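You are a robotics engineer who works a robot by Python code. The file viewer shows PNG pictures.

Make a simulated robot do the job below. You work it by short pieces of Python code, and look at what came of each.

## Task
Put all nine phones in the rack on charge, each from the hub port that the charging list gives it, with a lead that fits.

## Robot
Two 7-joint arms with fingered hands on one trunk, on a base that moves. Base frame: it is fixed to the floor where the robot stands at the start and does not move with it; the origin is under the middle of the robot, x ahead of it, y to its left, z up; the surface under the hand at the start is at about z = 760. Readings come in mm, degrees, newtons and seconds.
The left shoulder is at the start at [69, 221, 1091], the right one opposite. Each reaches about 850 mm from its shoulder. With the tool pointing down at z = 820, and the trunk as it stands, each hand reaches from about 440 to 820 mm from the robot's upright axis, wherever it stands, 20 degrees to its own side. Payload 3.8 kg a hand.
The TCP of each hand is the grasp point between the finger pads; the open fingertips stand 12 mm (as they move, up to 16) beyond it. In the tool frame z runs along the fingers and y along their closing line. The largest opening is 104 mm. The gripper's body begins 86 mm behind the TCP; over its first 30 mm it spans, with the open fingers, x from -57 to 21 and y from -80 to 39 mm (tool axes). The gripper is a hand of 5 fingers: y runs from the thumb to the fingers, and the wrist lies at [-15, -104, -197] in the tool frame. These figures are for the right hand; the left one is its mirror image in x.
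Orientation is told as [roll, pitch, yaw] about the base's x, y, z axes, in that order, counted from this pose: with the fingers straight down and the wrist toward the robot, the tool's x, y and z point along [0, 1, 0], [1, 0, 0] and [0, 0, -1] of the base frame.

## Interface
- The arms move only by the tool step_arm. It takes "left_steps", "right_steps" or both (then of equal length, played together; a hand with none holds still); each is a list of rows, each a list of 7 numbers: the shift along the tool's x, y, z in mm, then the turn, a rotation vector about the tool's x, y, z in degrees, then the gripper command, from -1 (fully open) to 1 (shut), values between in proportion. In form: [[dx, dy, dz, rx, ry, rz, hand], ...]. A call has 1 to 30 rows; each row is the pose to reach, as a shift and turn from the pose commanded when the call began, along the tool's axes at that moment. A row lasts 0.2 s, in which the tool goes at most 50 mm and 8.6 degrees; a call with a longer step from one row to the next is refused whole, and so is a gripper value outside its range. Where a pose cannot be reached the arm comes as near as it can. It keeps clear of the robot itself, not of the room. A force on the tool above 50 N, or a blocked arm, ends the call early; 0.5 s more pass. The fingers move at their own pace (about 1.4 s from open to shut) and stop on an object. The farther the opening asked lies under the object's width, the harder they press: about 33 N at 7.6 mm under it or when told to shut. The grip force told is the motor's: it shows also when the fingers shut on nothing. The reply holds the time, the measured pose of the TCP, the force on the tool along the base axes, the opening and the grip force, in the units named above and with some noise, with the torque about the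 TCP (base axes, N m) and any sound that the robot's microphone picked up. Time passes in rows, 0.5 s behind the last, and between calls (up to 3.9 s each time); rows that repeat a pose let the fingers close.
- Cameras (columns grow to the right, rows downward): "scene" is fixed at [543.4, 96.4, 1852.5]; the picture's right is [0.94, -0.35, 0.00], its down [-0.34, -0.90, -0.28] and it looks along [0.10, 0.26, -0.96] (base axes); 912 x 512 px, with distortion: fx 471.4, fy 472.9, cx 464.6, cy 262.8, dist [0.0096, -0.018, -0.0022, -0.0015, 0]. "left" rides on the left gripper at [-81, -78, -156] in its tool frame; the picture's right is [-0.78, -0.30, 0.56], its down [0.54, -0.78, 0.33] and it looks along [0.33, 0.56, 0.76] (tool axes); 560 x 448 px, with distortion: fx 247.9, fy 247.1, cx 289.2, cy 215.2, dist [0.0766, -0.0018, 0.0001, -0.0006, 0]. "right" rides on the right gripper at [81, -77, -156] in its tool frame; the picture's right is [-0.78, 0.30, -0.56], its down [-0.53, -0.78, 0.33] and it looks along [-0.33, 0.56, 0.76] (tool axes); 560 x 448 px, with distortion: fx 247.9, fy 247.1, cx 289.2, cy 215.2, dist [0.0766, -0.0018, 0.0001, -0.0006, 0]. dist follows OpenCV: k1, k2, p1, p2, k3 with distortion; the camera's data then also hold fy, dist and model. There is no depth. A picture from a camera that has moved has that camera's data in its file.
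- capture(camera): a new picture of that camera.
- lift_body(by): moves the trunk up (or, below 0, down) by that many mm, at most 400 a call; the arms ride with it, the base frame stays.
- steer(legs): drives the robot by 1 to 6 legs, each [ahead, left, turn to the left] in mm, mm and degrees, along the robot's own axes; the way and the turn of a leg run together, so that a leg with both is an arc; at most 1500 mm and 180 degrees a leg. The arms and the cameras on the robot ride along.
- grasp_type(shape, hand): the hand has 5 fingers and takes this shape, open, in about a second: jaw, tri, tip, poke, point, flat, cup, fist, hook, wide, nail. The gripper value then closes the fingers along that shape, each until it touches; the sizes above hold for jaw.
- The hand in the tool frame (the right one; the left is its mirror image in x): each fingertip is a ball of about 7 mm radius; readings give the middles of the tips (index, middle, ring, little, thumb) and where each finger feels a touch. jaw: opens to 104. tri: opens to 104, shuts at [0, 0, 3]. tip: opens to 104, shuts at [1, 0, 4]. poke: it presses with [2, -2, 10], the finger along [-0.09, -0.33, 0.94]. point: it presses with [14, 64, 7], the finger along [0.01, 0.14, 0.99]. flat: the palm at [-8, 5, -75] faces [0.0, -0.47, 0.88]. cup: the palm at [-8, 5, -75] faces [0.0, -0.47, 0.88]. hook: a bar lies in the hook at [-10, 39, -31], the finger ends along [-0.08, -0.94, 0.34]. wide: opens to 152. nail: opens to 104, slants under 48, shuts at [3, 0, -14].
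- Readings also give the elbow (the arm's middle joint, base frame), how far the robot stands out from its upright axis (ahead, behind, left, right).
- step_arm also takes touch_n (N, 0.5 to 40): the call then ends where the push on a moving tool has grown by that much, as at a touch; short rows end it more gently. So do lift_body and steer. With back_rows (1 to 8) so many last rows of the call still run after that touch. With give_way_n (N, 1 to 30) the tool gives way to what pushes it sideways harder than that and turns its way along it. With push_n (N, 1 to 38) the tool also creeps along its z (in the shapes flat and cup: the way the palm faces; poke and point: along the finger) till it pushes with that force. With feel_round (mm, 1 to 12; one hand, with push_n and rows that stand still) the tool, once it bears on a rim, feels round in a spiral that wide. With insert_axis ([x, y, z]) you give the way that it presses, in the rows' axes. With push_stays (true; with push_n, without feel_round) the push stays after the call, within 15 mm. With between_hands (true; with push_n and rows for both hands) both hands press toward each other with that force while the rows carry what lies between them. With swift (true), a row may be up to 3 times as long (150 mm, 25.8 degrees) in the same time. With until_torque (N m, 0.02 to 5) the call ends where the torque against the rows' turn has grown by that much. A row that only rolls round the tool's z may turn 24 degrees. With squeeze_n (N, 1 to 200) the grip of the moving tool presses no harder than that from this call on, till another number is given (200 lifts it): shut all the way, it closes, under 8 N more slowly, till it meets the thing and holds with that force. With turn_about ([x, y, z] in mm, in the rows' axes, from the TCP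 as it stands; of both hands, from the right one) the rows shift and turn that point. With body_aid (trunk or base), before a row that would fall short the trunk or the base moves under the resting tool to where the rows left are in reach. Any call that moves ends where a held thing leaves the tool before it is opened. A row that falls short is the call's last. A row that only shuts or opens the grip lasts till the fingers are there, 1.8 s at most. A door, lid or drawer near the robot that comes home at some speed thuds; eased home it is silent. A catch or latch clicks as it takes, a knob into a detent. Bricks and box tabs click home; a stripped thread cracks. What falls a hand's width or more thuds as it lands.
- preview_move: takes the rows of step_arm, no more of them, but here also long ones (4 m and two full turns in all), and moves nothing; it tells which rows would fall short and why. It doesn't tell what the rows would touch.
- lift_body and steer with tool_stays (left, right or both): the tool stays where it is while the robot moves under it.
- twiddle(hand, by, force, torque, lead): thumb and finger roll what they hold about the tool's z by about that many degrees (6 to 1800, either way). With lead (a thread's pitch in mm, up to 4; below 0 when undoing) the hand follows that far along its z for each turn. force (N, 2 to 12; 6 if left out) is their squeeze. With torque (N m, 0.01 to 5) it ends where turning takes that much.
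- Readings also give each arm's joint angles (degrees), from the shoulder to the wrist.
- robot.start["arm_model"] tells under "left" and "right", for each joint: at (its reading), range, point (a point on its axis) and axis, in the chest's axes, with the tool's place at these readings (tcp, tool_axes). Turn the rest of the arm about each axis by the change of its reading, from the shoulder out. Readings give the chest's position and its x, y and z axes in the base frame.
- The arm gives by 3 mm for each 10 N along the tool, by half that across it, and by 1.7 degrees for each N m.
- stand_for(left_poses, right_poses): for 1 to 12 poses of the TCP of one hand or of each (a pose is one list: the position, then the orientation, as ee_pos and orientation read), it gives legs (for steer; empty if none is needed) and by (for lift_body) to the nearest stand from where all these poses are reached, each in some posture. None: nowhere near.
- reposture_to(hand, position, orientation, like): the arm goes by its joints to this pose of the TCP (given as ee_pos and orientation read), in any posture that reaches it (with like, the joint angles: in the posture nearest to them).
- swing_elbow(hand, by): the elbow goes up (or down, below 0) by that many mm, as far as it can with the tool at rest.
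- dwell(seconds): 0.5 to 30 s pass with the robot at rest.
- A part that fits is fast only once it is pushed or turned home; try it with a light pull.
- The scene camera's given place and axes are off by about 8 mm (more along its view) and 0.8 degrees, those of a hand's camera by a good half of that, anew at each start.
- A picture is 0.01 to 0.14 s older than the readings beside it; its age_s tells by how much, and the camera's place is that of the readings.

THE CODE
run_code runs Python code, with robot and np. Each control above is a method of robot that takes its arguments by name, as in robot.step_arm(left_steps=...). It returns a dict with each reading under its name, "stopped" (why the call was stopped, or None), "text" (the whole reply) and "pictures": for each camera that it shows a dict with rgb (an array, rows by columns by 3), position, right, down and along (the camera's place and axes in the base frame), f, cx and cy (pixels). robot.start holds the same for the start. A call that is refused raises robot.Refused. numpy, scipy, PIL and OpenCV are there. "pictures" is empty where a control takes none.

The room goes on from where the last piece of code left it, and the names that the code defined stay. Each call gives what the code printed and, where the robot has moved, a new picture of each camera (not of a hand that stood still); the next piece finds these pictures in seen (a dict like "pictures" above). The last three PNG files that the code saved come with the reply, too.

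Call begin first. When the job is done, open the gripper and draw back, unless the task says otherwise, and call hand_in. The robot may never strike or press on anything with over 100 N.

Request:
begin()

```text
The code runs in /workdir/runs/start0.
t: 0.0
left_ee_pos: [339.3, 500.9, 1085.0]
left_orientation: [0.1, 0.0, 0.0]
left_ft_force: [0.0, 0.2, -0.2]
left_wrist_torque: [0.01, 0.0, 0.01]
left_finger_gap: 103.7
left_gripper_force: 0.0
left_shape: jaw
left_fingertips: [[-5.8, 58.6, 2.7], [11.4, 59.3, 4.1], [28.2, 59.2, -0.3], [42.8, 57.4, -18.7], [-0.3, -59.0, 2.1]]
left_joint angles: [-9.5, 68.1, 75.7, 114.1, 85.7, -108.6, 3.0]
left_elbow: [45.7, 503.2, 1013.1]
right_ee_pos: [459.0, 79.4, 1008.3]
right_orientation: [0.0, 0.0, 0.0]
right_ft_force: [0.5, -0.2, -0.6]
right_wrist_torque: [-0.03, 0.02, -0.03]
right_finger_gap: 103.5
right_gripper_force: 0.1
right_shape: jaw
right_fingertips: [[6.1, 57.4, 2.8], [-11.2, 59.2, 4.1], [-28.0, 59.4, 0.4], [-42.5, 56.6, -18.5], [-0.2, -59.5, 1.4]]
right_joint angles: [99.2, 9.7, -68.9, 106.5, -126.1, 110.3, -97.4]
right_elbow: [362.0, -244.2, 1088.6]
trunk travel left (down, up): [-175.0, 281.0]
robot x, y, heading: [1.9, -1.5, 0.0]
stands out: [535.0, 316.0, 563.0, 307.0]
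chest position: [31.3, -0.3, 1098.9]
chest axes: [[0.9785, 0.0, -0.2061], [0.0, 1.0, -0.0002], [0.2061, 0.0001, 0.9785]]
at 0 s; pictures: scene, right, left
```

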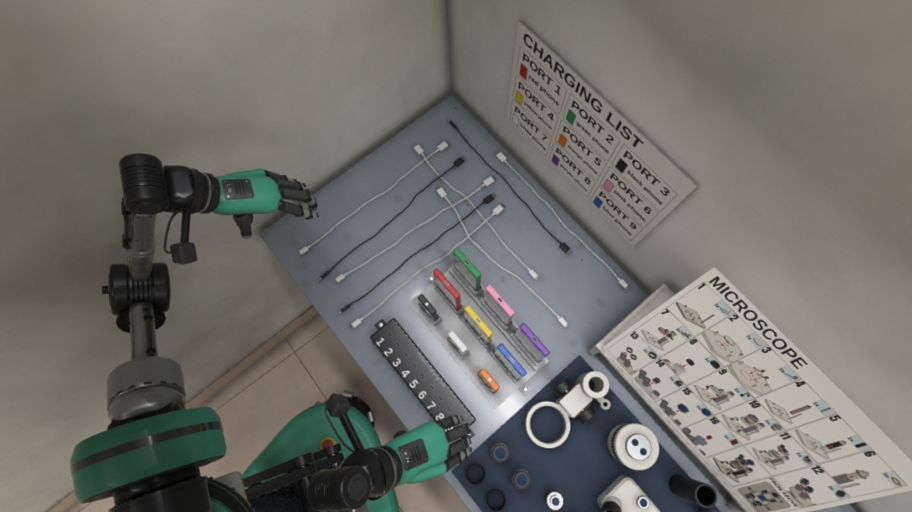

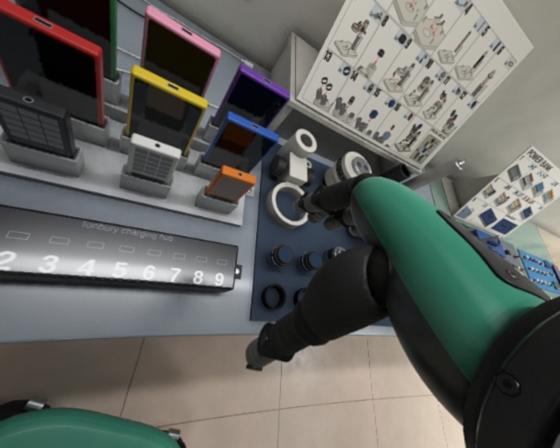

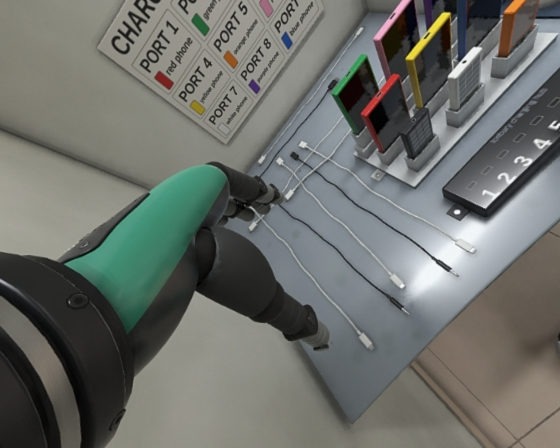

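```python
import numpy as np, cv2, json
from PIL import Image
print(robot.start.keys())
for k,v in robot.start['pictures'].items():
    print(k,{a:(b if a!='rgb' else b.shape) for a,b in v.items()})
print(robot.start['arm_model'])
def crop(p,box,s,name):
    im=Image.fromarray(p['rgb'] if isinstance(p,dict) else p).crop(box)
    im=im.resize((im.width*s,im.height*s),Image.BICUBIC); im.save(name)
P=robot.start['pictures']
crop(P['scene'],(490,10,710,250),5,'a.png')
crop(P['scene'],(280,100,650,440),4,'b.png')
crop(P['right'],(0,0,330,330),4,'c.png')
import time
```

```text
dict_keys(['stopped', 'text', 't', 'left_ee_pos', 'left_orientation', 'left_ft_force', 'left_wrist_torque', 'left_finger_gap', 'left_gripper_force', 'left_shape', 'left_fingertips', 'left_joint angles', 'left_elbow', 'right_ee_pos', 'right_orientation', 'right_ft_force', 'right_wrist_torque', 'right_finger_gap', 'right_gripper_force', 'right_shape', 'right_fingertips', 'right_joint angles', 'right_elbow', 'trunk travel left (down, up)', 'robot x, y, heading', 'stands out', 'chest position', 'chest axes', 'pictures', 'arm_model'])
scene {'position': array([ 543.4,   96.4, 1852.5]), 'right': array([ 0.9361, -0.3518,  0.    ]), 'down': array([-0.3375, -0.898 , -0.2824]), 'along': array([ 0.0993,  0.2643, -0.9593]), 'f': 471.4, 'cx': 464.6, 'cy': 262.8, 'fy': 472.9, 'dist': array([ 0.0096, -0.018 , -0.0022, -0.0015,  0.    ]), 'model': 'radial', 'age_s': 0.057, 'rgb': (512, 912, 3)}
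right {'position': array([ 380.7,  162. , 1162.9]), 'right': array([ 0.2966, -0.7766,  0.5558]), 'down': array([-0.7775, -0.5343, -0.3316]), 'along': array([ 0.5544, -0.3338, -0.7624]), 'f': 247.9, 'cx': 289.2, 'cy': 215.2, 'fy': 247.1, 'dist': array([ 0.0766, -0.0018,  0.0001, -0.0006,  0.    ]), 'model': 'radial', 'age_s': 0.029, 'rgb': (448, 560, 3)}
left {'position': array([ 260.4,  421. , 1238.9]), 'right': array([-0.2961, -0.7762, -0.5566]), 'down': array([-0.7765,  0.535 , -0.333 ]), 'along': array([ 0.5563,  0.3336, -0.7611]), 'f': 247.9, 'cx': 289.2, 'cy': 215.2, 'fy': 247.1, 'dist': array([ 0.0766, -0.0018,  0.0001, -0.0006,  0.    ]), 'model': 'radial', 'age_s': 0.023, 'rgb': (448, 560, 3)}
{'left': {'at': [-9.46, 68.06, 75.68, 114.15, 85.68, -108.57, 2.95], 'range': [[-66.0, 170.0], [-23.0, 147.0], [-147.0, 147.0], [2.0, 144.0], [-164.0, 164.0], [-115.0, 115.0], [-172.0, 172.0]], 'point': [[39.7, 151.9, 0.2], [39.7, 220.9, 0.2], [34.3, 302.2, -32.0], [33.4, 502.5, -82.3], [76.6, 526.8, 14.8], [161.8, 515.8, 220.6], [203.3, 515.7, 184.5]], 'axis': [[0.0, -1.0, -0.0001], [0.9864, 0.0001, -0.1642], [0.0614, -0.9277, 0.3684], [0.9181, -0.0923, -0.3854], [-0.3823, 0.0493, -0.9227], [-0.0347, -0.9986, -0.039], [-0.7536, 0.0004, 0.6574]], 'slides': [False, False, False, False, False, False, False], 'tcp': [304.7, 500.7, 49.2], 'tool_axes': [[0.0008, 1.0, 0.0002], [0.9785, -0.0008, 0.2062], [0.2062, 0.0001, -0.9785]]}, 'right': {'at': [99.24, 9.73, -68.93, 106.49, -126.11, 110.34, -97.4], 'range': [[-66.0, 170.0], [-23.0, 147.0], [-147.0, 147.0], [2.0, 144.0], [-164.0, 164.0], [-115.0, 115.0], [-172.0, 172.0]], 'point': [[39.7, -152.2, 0.2], [39.7, -221.3, 0.2], [124.9, -236.1, 14.1], [326.7, -243.4, 57.7], [335.9, -142.9, 99.0], [295.3, 64.5, 170.3], [336.7, 64.5, 134.1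]], 'axis': [[0.0, -1.0, -0.0001], [0.1609, 0.0002, -0.987], [0.9728, -0.169, 0.1585], [-0.2101, -0.3545, 0.9112], [-0.1824, 0.9298, 0.3197], [-0.6522, 0.1289, -0.747], [0.7533, 0.0001, -0.6577]], 'slides': [False, False, False, False, False, False, False], 'tcp': [438.1, 79.5, -1.3], 'tool_axes': [[0.0, 1.0, 0.0002], [0.9786, -0.0001, 0.2058], [0.2058, 0.0002, -0.9786]]}}
at 0 s; pictures: a.png, b.png, c.png
```

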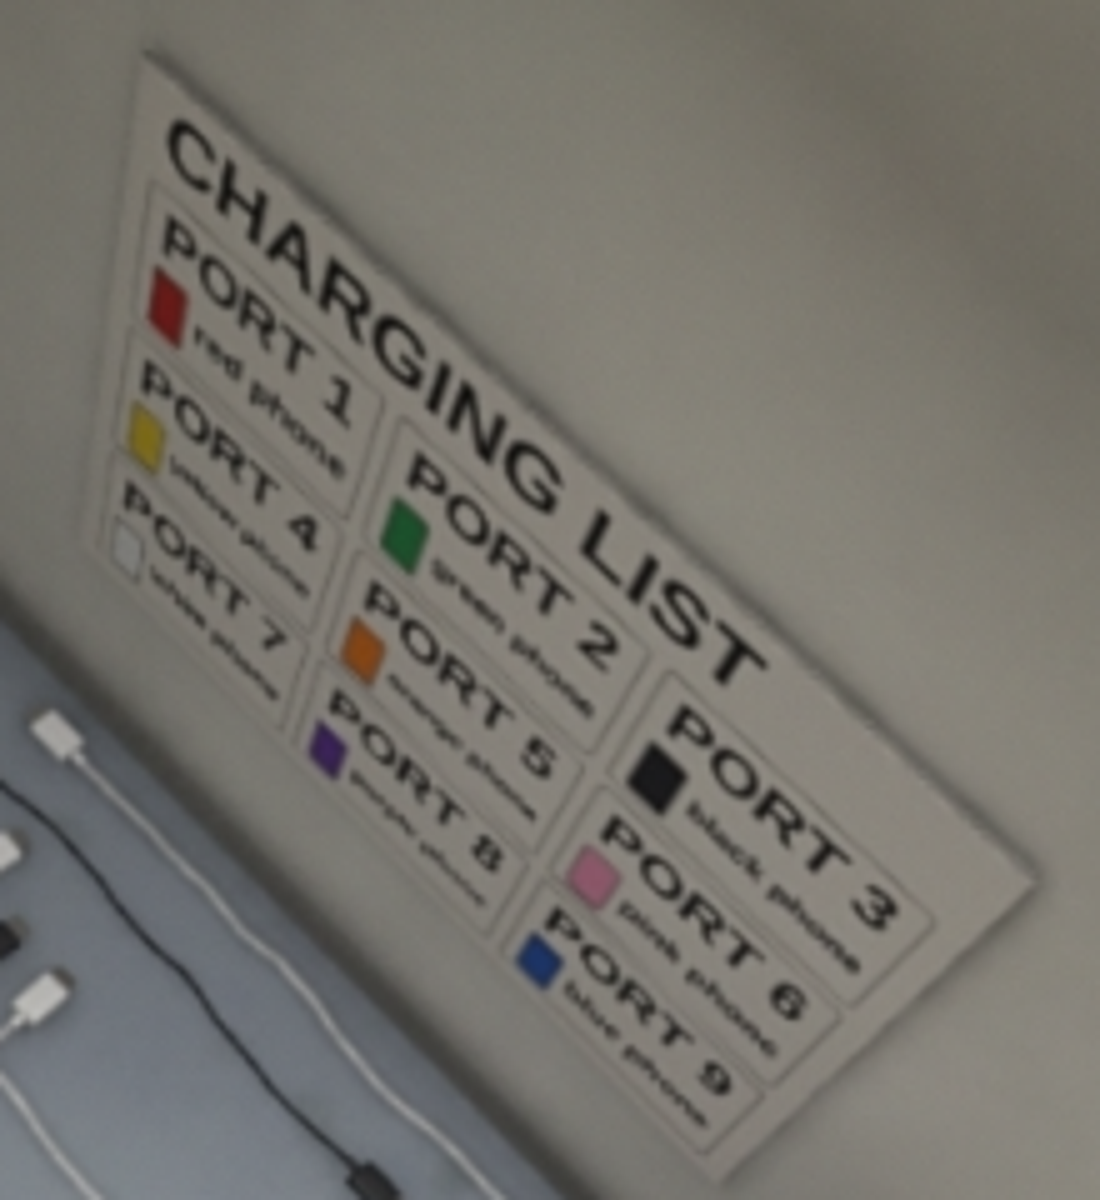

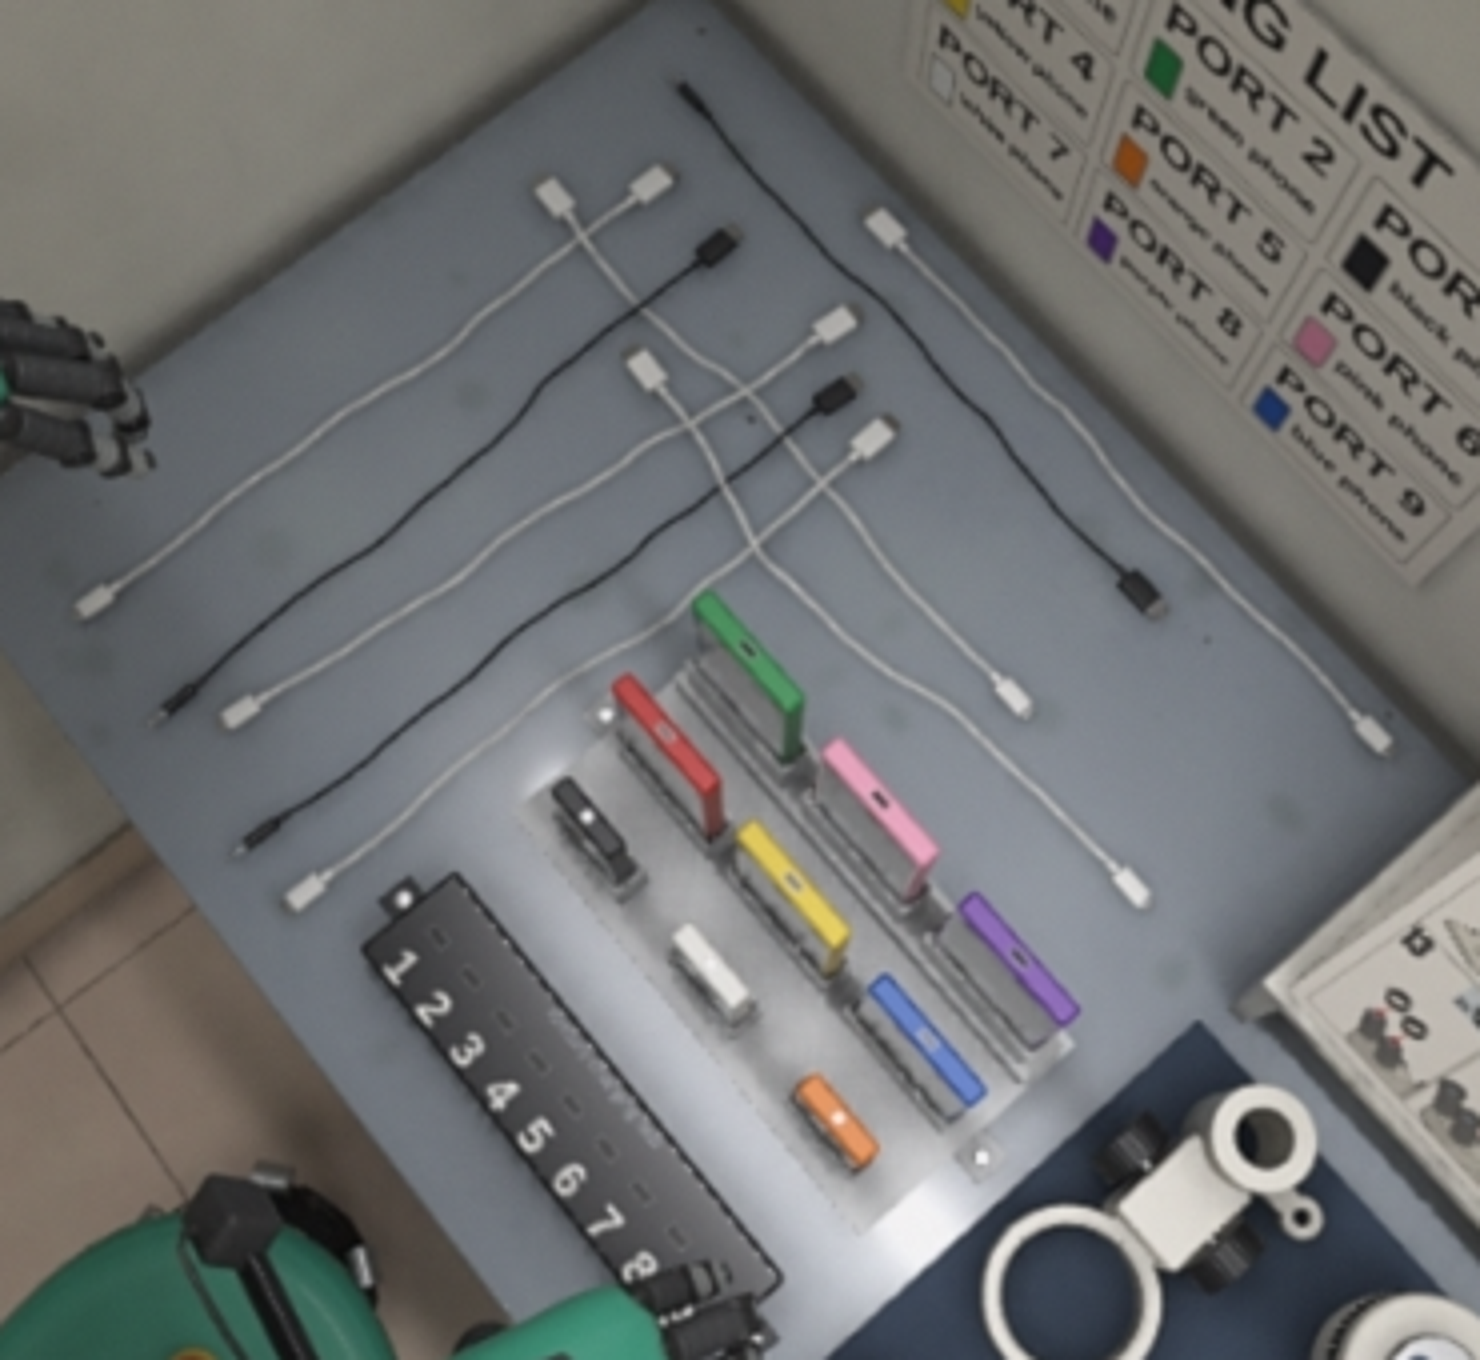

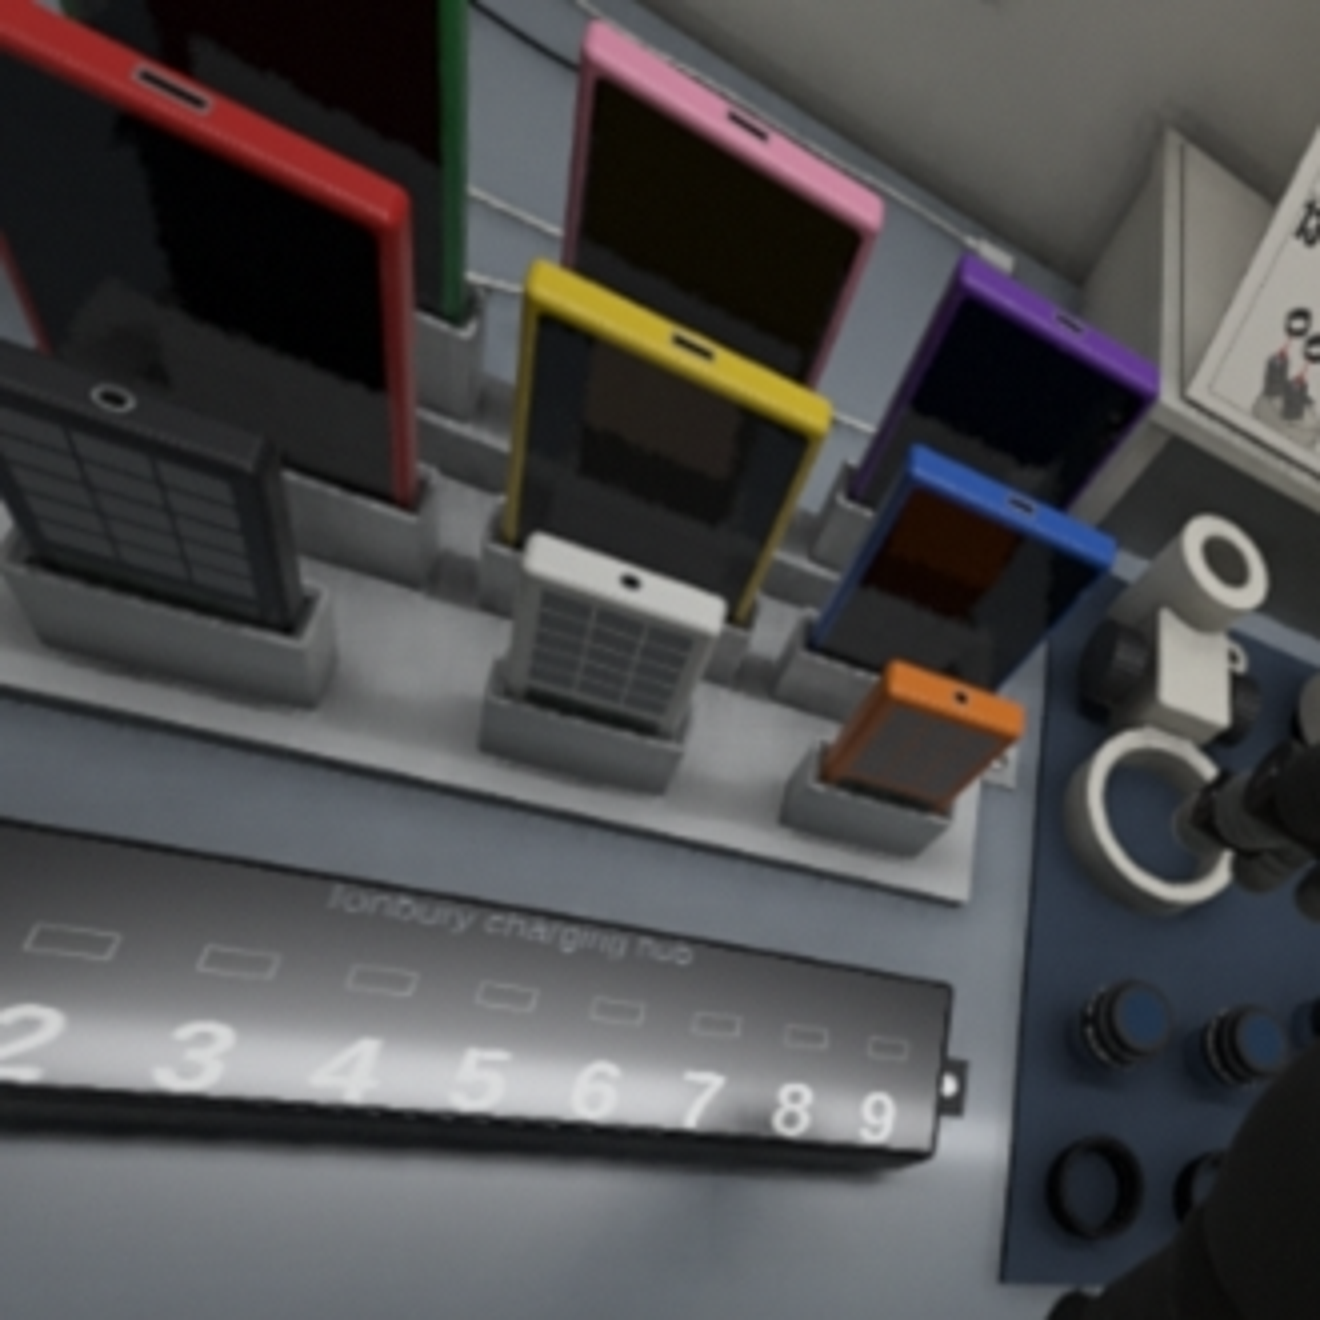

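```python
from scipy.spatial.transform import Rotation as Rot
import pickle, os
from PIL import ImageDraw
np.set_printoptions(precision=2,suppress=True,linewidth=160)
def camR(p): return np.array([p['right'],p['down'],p['along']],float)
def camK(p): return np.array([[p['f'],0,p['cx']],[0,p['fy'],p['cy']],[0,0,1.]])
def proj(p,X):
    X=np.asarray(X,float); sh=X.shape[:-1]
    c=(X.reshape(-1,3)-p['position'])@camR(p).T
    z=np.where(c[:,2]>1e-3,c[:,2],np.nan)
    x=c[:,0]/z;y=c[:,1]/z
    k1,k2,p1,p2,k3=p['dist']; r2=x*x+y*y
    r2=np.where(r2<4,r2,np.nan)
    d=1+k1*r2+k2*r2*r2+k3*r2**3
    xd=x*d+2*p1*x*y+p2*(r2+2*x*x); yd=y*d+p1*(r2+2*y*y)+2*p2*x*y
    return np.stack([p['f']*xd+p['cx'],p['fy']*yd+p['cy']],-1).reshape(sh+(2,))
def ray(p,uv):
    uv=np.asarray(uv,float).reshape(-1,1,2)
    n=cv2.undistortPointsIter(uv,camK(p),np.array(p['dist'],float),None,None,(cv2.TERM_CRITERIA_COUNT|cv2.TERM_CRITERIA_EPS,50,1e-9)).reshape(-1,2)
    d=np.c_[n,np.ones(len(n))]@camR(p)
    return d/np.linalg.norm(d,axis=1,keepdims=True)
def onz(p,uv,z):
    d=ray(p,uv); t=(z-p['position'][2])/d[:,2]
    return np.squeeze(p['position']+d*t[:,None])
def ortho(p,x0,x1,y0,y1,z,s,name=None,grid=50,interp=cv2.INTER_CUBIC):
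    # picture: up = +x, left = +y
    W=int((y1-y0)*s);H=int((x1-x0)*s)
    yy=y1-(np.arange(W))/s; xx=x1-(np.arange(H))/s
    X=np.stack(np.broadcast_arrays(xx[:,None],yy[None,:],z),-1)
    uv=np.nan_to_num(proj(p,X),nan=-100).astype(np.float32)
    im=cv2.remap(p['rgb'],uv[...,0],uv[...,1],interp)
    if name:
        I=Image.fromarray(im);D=ImageDraw.Draw(I)
        if grid:
            for gx in np.arange(np.ceil(x0/grid)*grid,x1,grid):
                D.text((2,(x1-gx)*s),str(int(gx)),fill=(255,255,0))
                for gy in np.arange(np.ceil(y0/grid)*grid,y1,grid):
                    u=(y1-gy)*s;v=(x1-gx)*s
                    D.line([u-3,v,u+3,v],fill=(255,255,0));D.line([u,v-3,u,v+3],fill=(255,255,0))
            for gy in np.arange(np.ceil(y0/grid)*grid,y1,grid): D.text(((y1-gy)*s,2),str(int(gy)),fill=(255,255,0))
        I.save(name)
    return im
ortho(P['scene'],150,1150,-100,1000,760,1.3,'a.png')
```

```text
at 0 s; pictures: a.png
```

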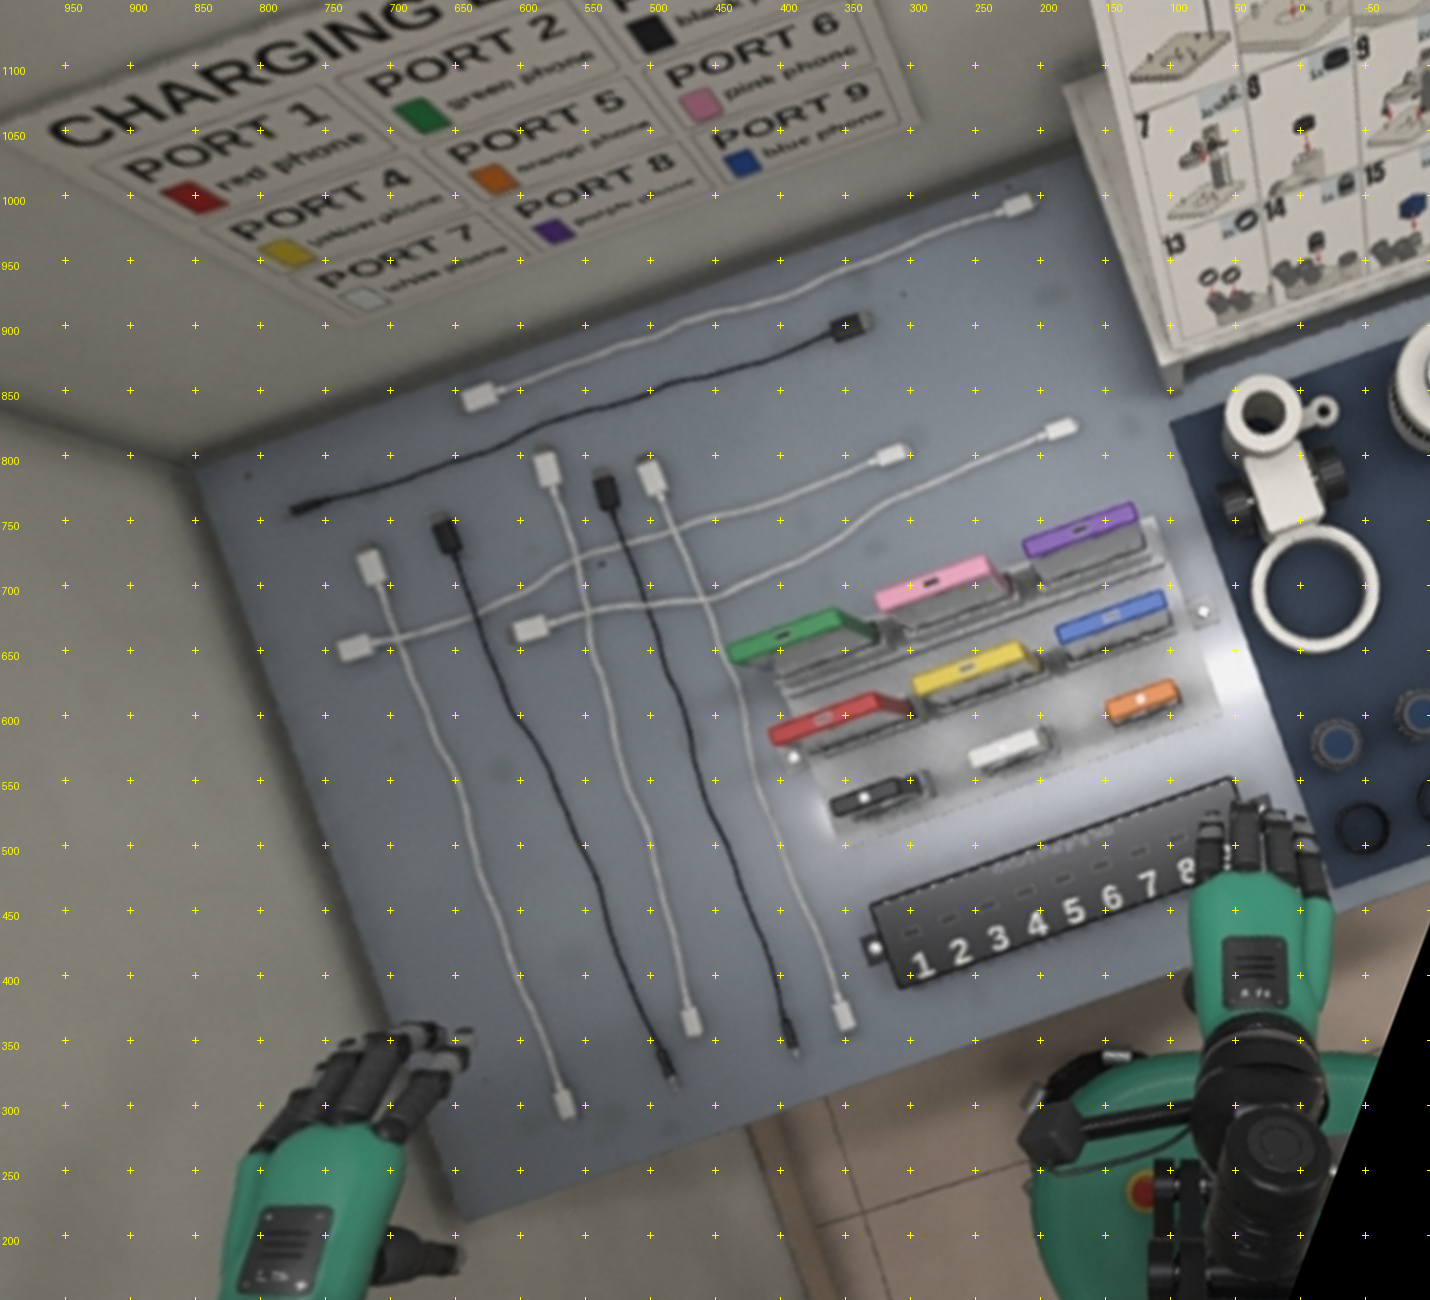

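```python
A0=np.radians(19.7)
T=np.array([[np.cos(A0),np.sin(A0),0],[-np.sin(A0),np.cos(A0),0],[0,0,1]])  # base->table
def tb(X): return np.asarray(X,float)@T.T
def bt(U): return np.asarray(U,float)@T
S=P['scene']
print('floor line',tb(onz(S,[(310,308),(200,392),(50,503)],0)), tb(onz(S,[(310,308),(200,392),(50,503)],80)))
print('table',tb(onz(S,[(261,233),(452,92),(637,290),(450,482)],760)))
t0=time.time()
for i in range(4):
    r=robot.capture(camera='right'); p=r['pictures']['right']
    print(r.keys() if i==0 else '', r.get('t'), r.get('right_ee_pos'), r.get('right_orientation'),p['position'],p['along']*100,time.time()-t0)
print(r['text'])
crop(P['scene'],(0,140,400,512),3,'a.png')
crop(P['left'],(220,0,560,380),4,'b.png')
```

```text
floor line [[ 306.6   578.15    0.  ]
 [-196.22  581.77   -0.  ]
 [-819.13  597.91    0.  ]] [[ 316.86  549.19   80.  ]
 [-164.25  552.66   80.  ]
 [-760.26  568.1    80.  ]]
table [[ 419.96  533.41  760.  ]
 [1035.45  539.19  760.  ]
 [1021.   -163.77  760.  ]
 [ 414.94 -197.16  760.  ]]
dict_keys(['stopped', 'text', 'taken', 'pictures']) None None None [ 380.7  162.  1162.9] [ 55.44 -33.38 -76.24] 1.470857858657837
 None None None [ 380.7  162.  1162.9] [ 55.44 -33.38 -76.24] 2.8829727172851562
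 None None None [ 380.7  162.  1162.9] [ 55.44 -33.38 -76.24] 4.3097734451293945
 None None None [ 380.7  162.  1162.9] [ 55.44 -33.38 -76.24] 5.737806797027588
taken
at 0 s; pictures: a.png, b.png
```

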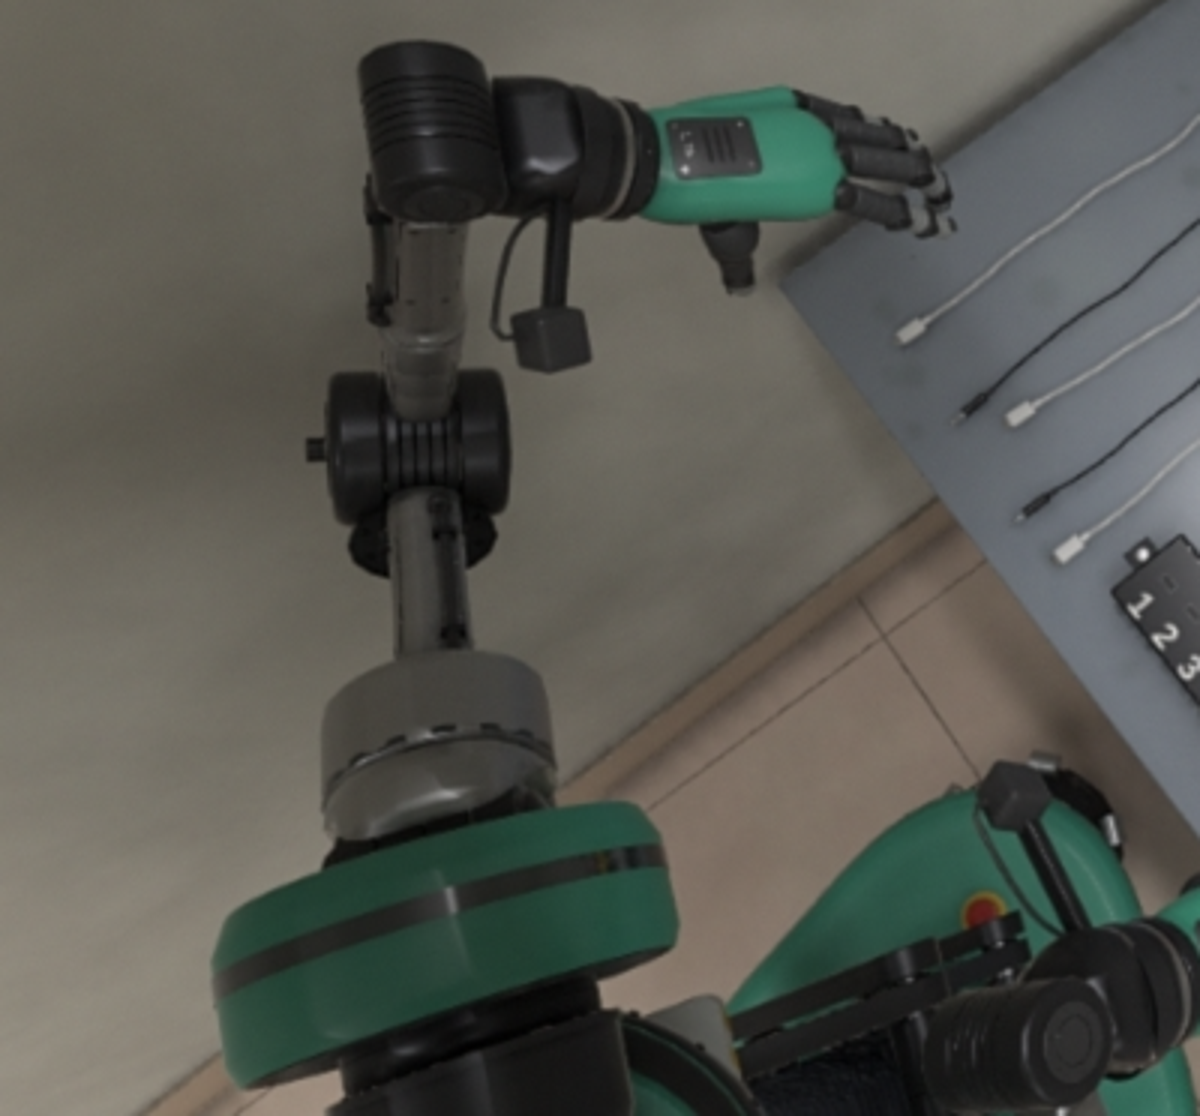

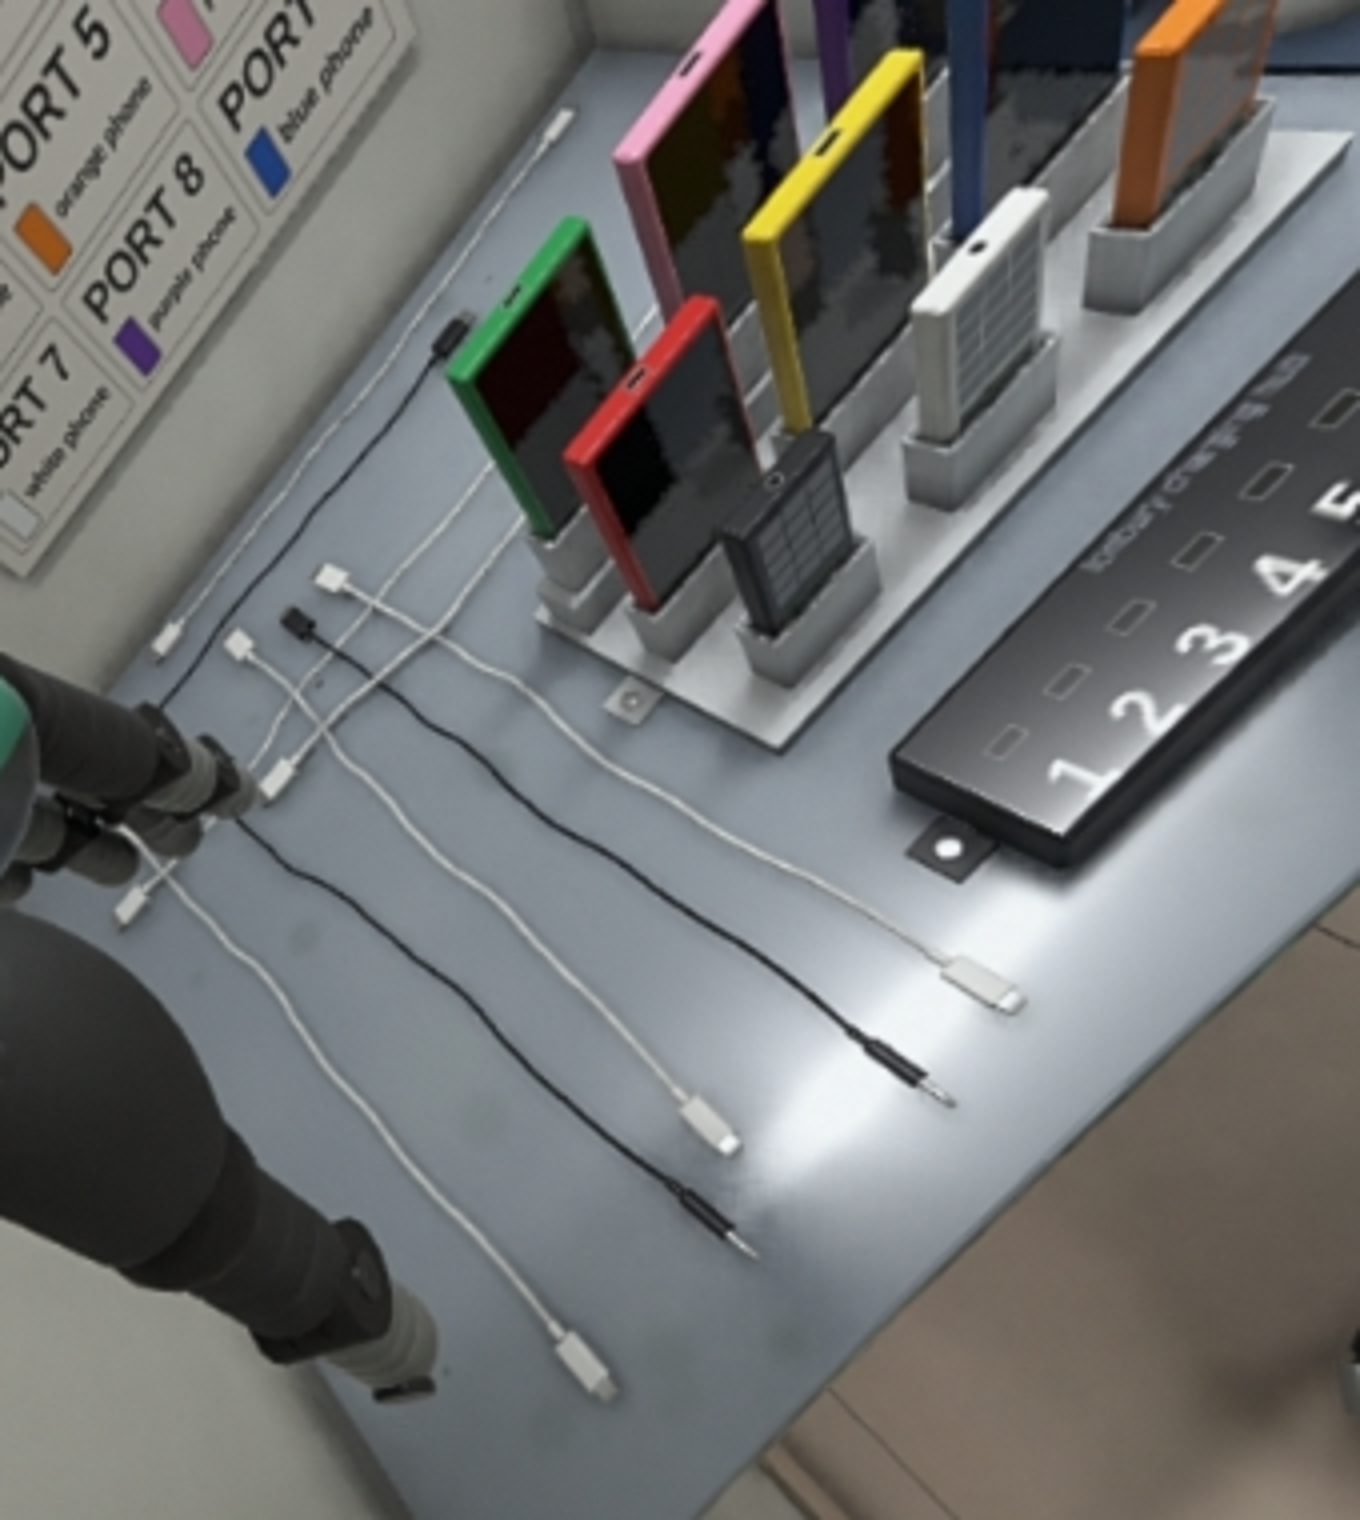

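```python
R0=np.array([[0,1,0],[1,0,0],[0,0,-1.]]).T
def ori2R(o): return T@Rot.from_euler('xyz',o,degrees=True).as_matrix()@R0   # tool axes as columns, table frame
def R2ori(R): return Rot.from_matrix(T.T@R@R0.T).as_euler('xyz',degrees=True)
def rx(a): return Rot.from_euler('x',a,degrees=True).as_matrix()
def ry(a): return Rot.from_euler('y',a,degrees=True).as_matrix()
def rz(a): return Rot.from_euler('z',a,degrees=True).as_matrix()
def rv(v): return Rot.from_rotvec(v,degrees=True).as_matrix()
def rvec(R): return Rot.from_matrix(R).as_rotvec(degrees=True)
def unit(v): v=np.asarray(v,float); return v/np.linalg.norm(v)
LAST=dict(robot.start)
def upd(r):
    for k,v in r.items():
        if k!='pictures': LAST[k]=v
    return r
def pose(h,r=None):
    r=r or LAST
    return tb(r[h+'_ee_pos']),ori2R(r[h+'_orientation'])
def force(h,r=None): return tb((r or LAST)[h+'_ft_force'])
def torque(h,r=None): return tb((r or LAST)[h+'_wrist_torque'])
CMD={h:pose(h) for h in('left','right')}
GRIP={'left':-1.,'right':-1.}
AM=robot.start['arm_model']
def fk(h,q,chest=None):
    m=AM[h]; R=np.eye(3); t=np.zeros(3); pts=[];axs=[]
    for i in range(7):
        p=np.array(m['point'][i]);a=unit(m['axis'][i])
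        pts.append(R@p+t);axs.append(R@a)
        Ri=rv(a*(q[i]-m['at'][i]))
        t=R@(p-Ri@p)+t; R=R@Ri
    tcp=R@np.array(m['tcp'])+t; Rt=R@np.array(m['tool_axes']).T
    if chest is None: chest=getchest()
    cp,cR=chest
    return cR@tcp+cp,cR@Rt,np.array(pts)@cR.T+cp,np.array(axs)@cR.T
def getchest(r=None):
    r=r or LAST
    return tb(r['chest position']),T@np.array(r['chest axes']).T
for h in('left','right'):
    a=fk(h,LAST[h+'_joint angles']); print(a[0],pose(h)[0],rvec(a[1].T@pose(h)[1]));print(a[2], tb(LAST[h+'_elbow']))
    print('in tool',(a[2]-a[0])@a[1], a[3][-2:]@a[1])
t0=time.time()
r=upd(robot.grasp_type(shape='nail',hand='right')); print(r['text'],time.time()-t0)
r=upd(robot.grasp_type(shape='tip',hand='left')); print(r['text'],time.time()-t0)
```

```text
[ 488.37  356.73 1084.17] [ 488.29  357.21 1085.  ] [-0.05  0.15 -0.  ]
[[ 117.18  119.07 1090.88]
 [ 140.44  184.03 1090.87]
 [ 156.63  264.61 1060.52]
 [ 213.58  457.   1011.59]
 [ 280.45  458.9  1097.67]
 [ 395.27  406.18 1281.43]
 [ 426.42  394.91 1237.52]] [ 212.65  458.34 1013.1 ]
in tool [[-348.89 -269.34   -6.22]
 [-279.89 -269.34   -6.26]
 [-198.55 -281.23   24.04]
 [   1.83 -292.43   72.84]
 [  26.09 -230.19  -13.31]
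 [  15.   -104.49 -197.17]
 [  14.93  -71.33 -153.29]] [[-1.   -0.04  0.03]
 [-0.   -0.6  -0.8 ]]
[ 459.39  -79.93 1007.25] [ 458.9   -79.97 1008.3 ] [-0.05 -0.06  0.06]
[[  14.67 -167.23 1090.94]
 [  -8.62 -232.29 1090.96]
 [  67.6  -275.25 1086.94]
 [ 259.54 -351.62 1087.88]
 [ 309.86 -262.89 1126.43]
 [ 356.1   -59.21 1204.64]
 [ 387.22  -70.26 1160.67]] [ 258.49 -351.94 1088.6 ]
in tool [[-231.59 -389.57  -83.6 ]
 [-300.69 -389.64  -83.69]
 [-315.55 -303.42  -79.78]
 [-322.96  -96.98  -80.92]
 [-222.45  -79.44 -119.36]
 [ -14.99 -104.42 -197.31]
 [ -14.99  -71.36 -153.37]] [[ 0.13 -0.79  0.6 ]
 [ 0.    0.6   0.8 ]]
t: 0.9
left_ee_pos: [339.3, 500.9, 1085.0]
left_orientation: [0.1, 0.0, 0.0]
left_ft_force: [0.3, 0.1, -1.0]
left_wrist_torque: [-0.06, 0.02, -0.01]
left_finger_gap: 103.7
left_gripper_force: 0.0
left_shape: jaw
left_fingertips: [[-5.8, 58.6, 2.7], [11.4, 59.3, 4.1], [28.2, 59.2, -0.3], [42.8, 57.4, -18.7], [-0.3, -59.0, 2.1]]
left_joint angles: [-9.5, 68.1, 75.7, 114.1, 85.7, -108.6, 3.0]
left_elbow: [45.7, 503.2, 1013.1]
right_ee_pos: [458.9, 79.4, 1008.4]
right_orientation: [0.0, 0.0, 0.0]
right_ft_force: [0.4, 0.3, -0.2]
right_wrist_torque: [0.01, 0.0, -0.01]
right_finger_gap: 103.4
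right_gripper_force: 0.0
right_shape: nail
right_fingertips: [[-0.6, 58.3, 2.8], [-9.2, -2.9, -42.2], [-26.2, -8.2, -50.0], [-36.3, -8.9, -55.8], [-0.2, -59.5, 1.4]]
right_joint angles: [99.3, 9.7, -68.9, 106.5, -126.1, 110.4, -97.4]
right_elbow: [362.0, -244.2, 1088.6]
trunk travel left (down, up): [-175.0, 281.0]
robot x, y, heading: [1.9, -1.5, 0.0]
stands out: [526.0, 316.0, 564.0, 307.0]
chest position: [31.2, -0.3, 1098.9]
chest axes: [[0.9785, 0.0, -0.2061], [0.0, 1.0, -0.0001], [0.2061, 0.0001, 0.9785]] 1.0190637111663818
t: 1.8
left_ee_pos: [339.2, 500.9, 1085.0]
left_orientation: [0.1, 0.0, 0.0]
left_ft_force: [-0.4, -0.7, 0.1]
left_wrist_torque: [-0.03, 0.02, -0.01]
left_finger_gap: 103.6
left_gripper_force: 0.0
left_shape: tip
left_fingertips: [[-0.1, 57.5, 3.2], [8.5, -3.3, -43.3], [24.9, -8.0, -50.1], [36.2, -7.8, -55.5], [-0.3, -59.0, 2.1]]
left_joint angles: [-9.5, 68.1, 75.7, 114.2, 85.7, -108.6, 3.0]
left_elbow: [45.7, 503.2, 1013.1]
right_ee_pos: [459.0, 79.4, 1008.4]
right_orientation: [0.0, 0.0, 0.0]
right_ft_force: [-0.3, -0.7, -0.2]
right_wrist_torque: [-0.01, 0.01, 0.02]
right_finger_gap: 104.0
right_gripper_force: 0.1
right_shape: nail
right_fingertips: [[0.2, 57.9, 2.0], [-9.0, -3.1, -46.5], [-25.7, -6.3, -54.3], [-36.0, -8.0, -61.0], [0.0, -60.0, 2.0]]
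right_joint angles: [99.2, 9.7, -68.9, 106.5, -126.1, 110.3, -97.4]
right_elbow: [362.0, -244.2, 1088.6]
trunk travel left (down, up): [-175.0, 281.0]
robot x, y, heading: [1.9, -1.5, 0.0]
stands out: [526.0, 316.0, 563.0, 307.0]
chest position: [31.2, -0.3, 1098.9]
chest axes: [[0.9785, 0.0, -0.2061], [0.0, 1.0, -0.0001], [0.2061, 0.0001, 0.9785]] 2.010660409927368
at 2 s; pictures: scene
```

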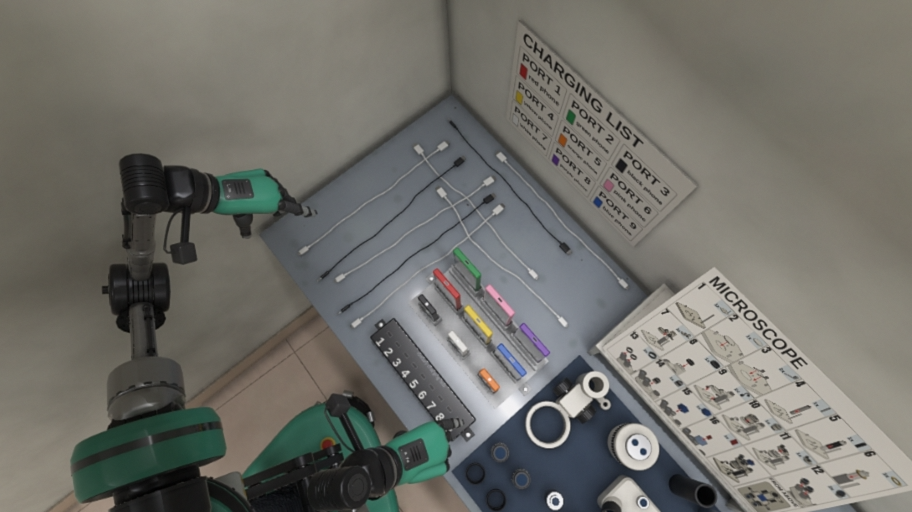

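```python
def rows_between(p0,R0_,wps,step=25,ang=6,g0=None):
    # wps: list of (p,R,g); returns absolute poses
    out=[];p,R=p0,R0_
    for (p1,R1,g) in wps:
        w=rvec(R.T@R1); n=max(1,int(np.ceil(max(np.linalg.norm(p1-p)/step,np.linalg.norm(w)/ang)-1e-6)))
        for i in range(1,n+1):
            out.append((p+(p1-p)*i/n,R@rv(w*i/n),g))
        p,R=p1,R1
    return out
def rel(h,poses):
    p0,Rc=CMD[h]
    return [[*map(float,Rc.T@(p-p0)),*map(float,rvec(Rc.T@R)),float(g)] for p,R,g in poses]
def play(h,poses,**kw):
    r=None
    for i in range(0,len(poses),30):
        ch=poses[i:i+30]
        r=upd(robot.step_arm(**{h+'_steps':rel(h,ch)},**kw))
        GRIP[h]=ch[-1][2]
        pm,Rm=pose(h)
        if r['stopped'] or 'push_n' in kw or 'give_way_n' in kw:
            CMD[h]=(pm,Rm)
            if r['stopped']: print('STOP:',r['stopped']); break
        else:
            CMD[h]=(ch[-1][0].copy(),ch[-1][1].copy())
            e=np.linalg.norm(pm-CMD[h][0]);ea=np.linalg.norm(rvec(Rm.T@CMD[h][1]))
            if e>4 or ea>2:
                print('OFF by',round(e,1),round(ea,1),extra(r)); 
                if e>10 or ea>4: CMD[h]=(pm,Rm); r['stopped']='off'; break
    return r
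def extra(r):
    keys=('t:','left_','right_','trunk travel','robot x','stands out','chest ')
    return ' | '.join(l for l in r['text'].split('\n') if not l.startswith(keys))
def mv(h,p=None,R=None,g=None,step=25,ang=6,hold=0,**kw):
    p0,Rc=CMD[h]
    p=p0 if p is None else np.asarray(p,float); R=Rc if R is None else R; g=GRIP[h] if g is None else g
    ps=rows_between(p0,Rc,[(p,R,g)],step,ang); ps+= [ps[-1]]*hold
    return play(h,ps,**kw)
def st(h):
    p,R=pose(h)
    print(h,'p',p,'F',force(h),'gap',LAST[h+'_finger_gap'],'gf',LAST[h+'_gripper_force'],'tips',LAST[h+'_fingertips'][0],LAST[h+'_fingertips'][4],'q',np.round(LAST[h+'_joint angles']).astype(int).tolist(),'elb',tb(LAST[h+'_elbow']).round())
for g in(-0.5,0,0.2,0.4,0.5,0.6,0.7,0.8,0.9,1):
    r=mv('right',g=g,hold=2); print(g,LAST['right_finger_gap'],LAST['right_gripper_force'],LAST['right_fingertips'],extra(r))
    if g==0.4: pa=robot.capture(camera='right')['pictures']['right']
pb=robot.capture(camera='right')['pictures']['right']
print(r['pictures'].keys())
for g in(0,0.4,0.6,0.8,1):
    r=mv('left',g=g,hold=2); print(g,LAST['left_finger_gap'],LAST['left_gripper_force'],LAST['left_fingertips'],extra(r))
crop(np.hstack([pa['rgb'][130:330,220:420],pb['rgb'][130:330,220:420]]),(0,0,400,200),4,'a.png')
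```

```text
-0.5 80.5 0.1 [[0.1, 45.1, 3.8], [-9.1, -3.5, -46.9], [-25.7, -6.3, -54.3], [-37.3, -7.9, -62.0], [-0.5, -45.9, 2.7]] right joints allow a turn about the tool's z of: [100.0, -70.0]
0 52.2 0.0 [[1.3, 33.8, -10.4], [-9.1, -3.5, -46.9], [-24.4, -7.2, -56.1], [-37.3, -7.9, -62.0], [-0.1, -33.5, -12.4]] right joints allow a turn about the tool's z of: [100.0, -70.0]
0.2 40.7 0.1 [[0.9, 27.7, -12.7], [-9.1, -3.5, -46.9], [-25.4, -7.1, -55.2], [-36.3, -8.0, -61.7], [1.0, -28.6, -14.3]] right joints allow a turn about the tool's z of: [100.0, -70.0]
0.4 30.7 0.0 [[1.7, 22.0, -13.7], [-9.1, -3.5, -46.9], [-24.8, -6.7, -55.6], [-37.3, -7.8, -62.5], [1.8, -22.6, -14.8]] right joints allow a turn about the tool's z of: [100.0, -70.0]
0.5 25.3 0.1 [[2.0, 19.8, -13.2], [-9.1, -3.5, -46.9], [-24.6, -7.7, -55.1], [-37.3, -7.8, -62.5], [2.3, -20.7, -14.0]] right joints allow a turn about the tool's z of: [100.0, -70.0]
0.6 20.3 0.1 [[2.2, 16.5, -13.2], [-9.2, -4.4, -48.1], [-24.6, -7.7, -55.1], [-35.9, -7.6, -61.5], [1.4, -18.2, -14.9]] right joints allow a turn about the tool's z of: [100.0, -70.0]
0.7 16.3 0.1 [[3.4, 14.2, -14.0], [-9.3, -4.0, -46.5], [-24.6, -7.7, -55.1], [-35.9, -7.6, -61.5], [1.5, -15.3, -14.6]] right joints allow a turn about the tool's z of: [100.0, -70.0]
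0.8 9.3 0.1 [[3.0, 13.3, -12.8], [-9.3, -4.0, -46.5], [-24.6, -7.7, -55.1], [-36.5, -7.6, -61.1], [2.1, -12.7, -15.6]] right joints allow a turn about the tool's z of: [100.0, -70.0]
0.9 4.8 0.0 [[3.7, 10.2, -13.5], [-9.3, -4.0, -46.5], [-24.6, -7.7, -55.1], [-36.0, -8.0, -61.6], [1.9, -9.6, -14.3]] right joints allow a turn about the tool's z of: [100.0, -70.0]
1 0.1 33.2 [[4.5, 3.9, -14.0], [-7.7, -4.6, -54.5], [-24.8, -6.5, -62.0], [-35.6, -8.4, -67.7], [3.4, -4.8, -15.0]] right joints allow a turn about the tool's z of: [100.0, -70.0]
dict_keys([])
0 50.2 0.0 [[0.2, 33.6, 4.1], [8.9, -4.3, -46.8], [25.4, -7.9, -56.4], [35.6, -8.0, -61.6], [0.8, -33.8, 3.3]] left joints allow a turn about the tool's z of: [60.0, -50.0]
0.4 32.5 0.0 [[0.1, 22.6, 3.8], [8.9, -4.3, -46.8], [25.3, -7.4, -54.2], [37.4, -7.9, -62.0], [0.3, -23.2, 3.6]] left joints allow a turn about the tool's z of: [60.0, -50.0]
0.6 20.2 0.0 [[0.2, 16.3, 3.2], [8.9, -4.3, -46.8], [24.1, -7.5, -56.9], [35.4, -7.7, -61.0], [0.1, -17.4, 3.0]] left joints allow a turn about the tool's z of: [60.0, -50.0]
0.8 9.7 0.1 [[-1.0, 10.7, 3.9], [8.9, -4.3, -46.8], [25.5, -7.2, -54.8], [37.4, -7.6, -62.3], [0.0, -12.9, 3.1]] left joints allow a turn about the tool's z of: [60.0, -50.0]
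1 0.1 33.6 [[-4.8, -14.9, -5.5], [9.0, -2.4, -51.6], [25.3, -7.4, -59.6], [36.0, -8.4, -66.0], [5.9, 9.9, -3.8]] left joints allow a turn about the tool's z of: [60.0, -50.0]
at 21 s; pictures: scene, right, left, a.png
```

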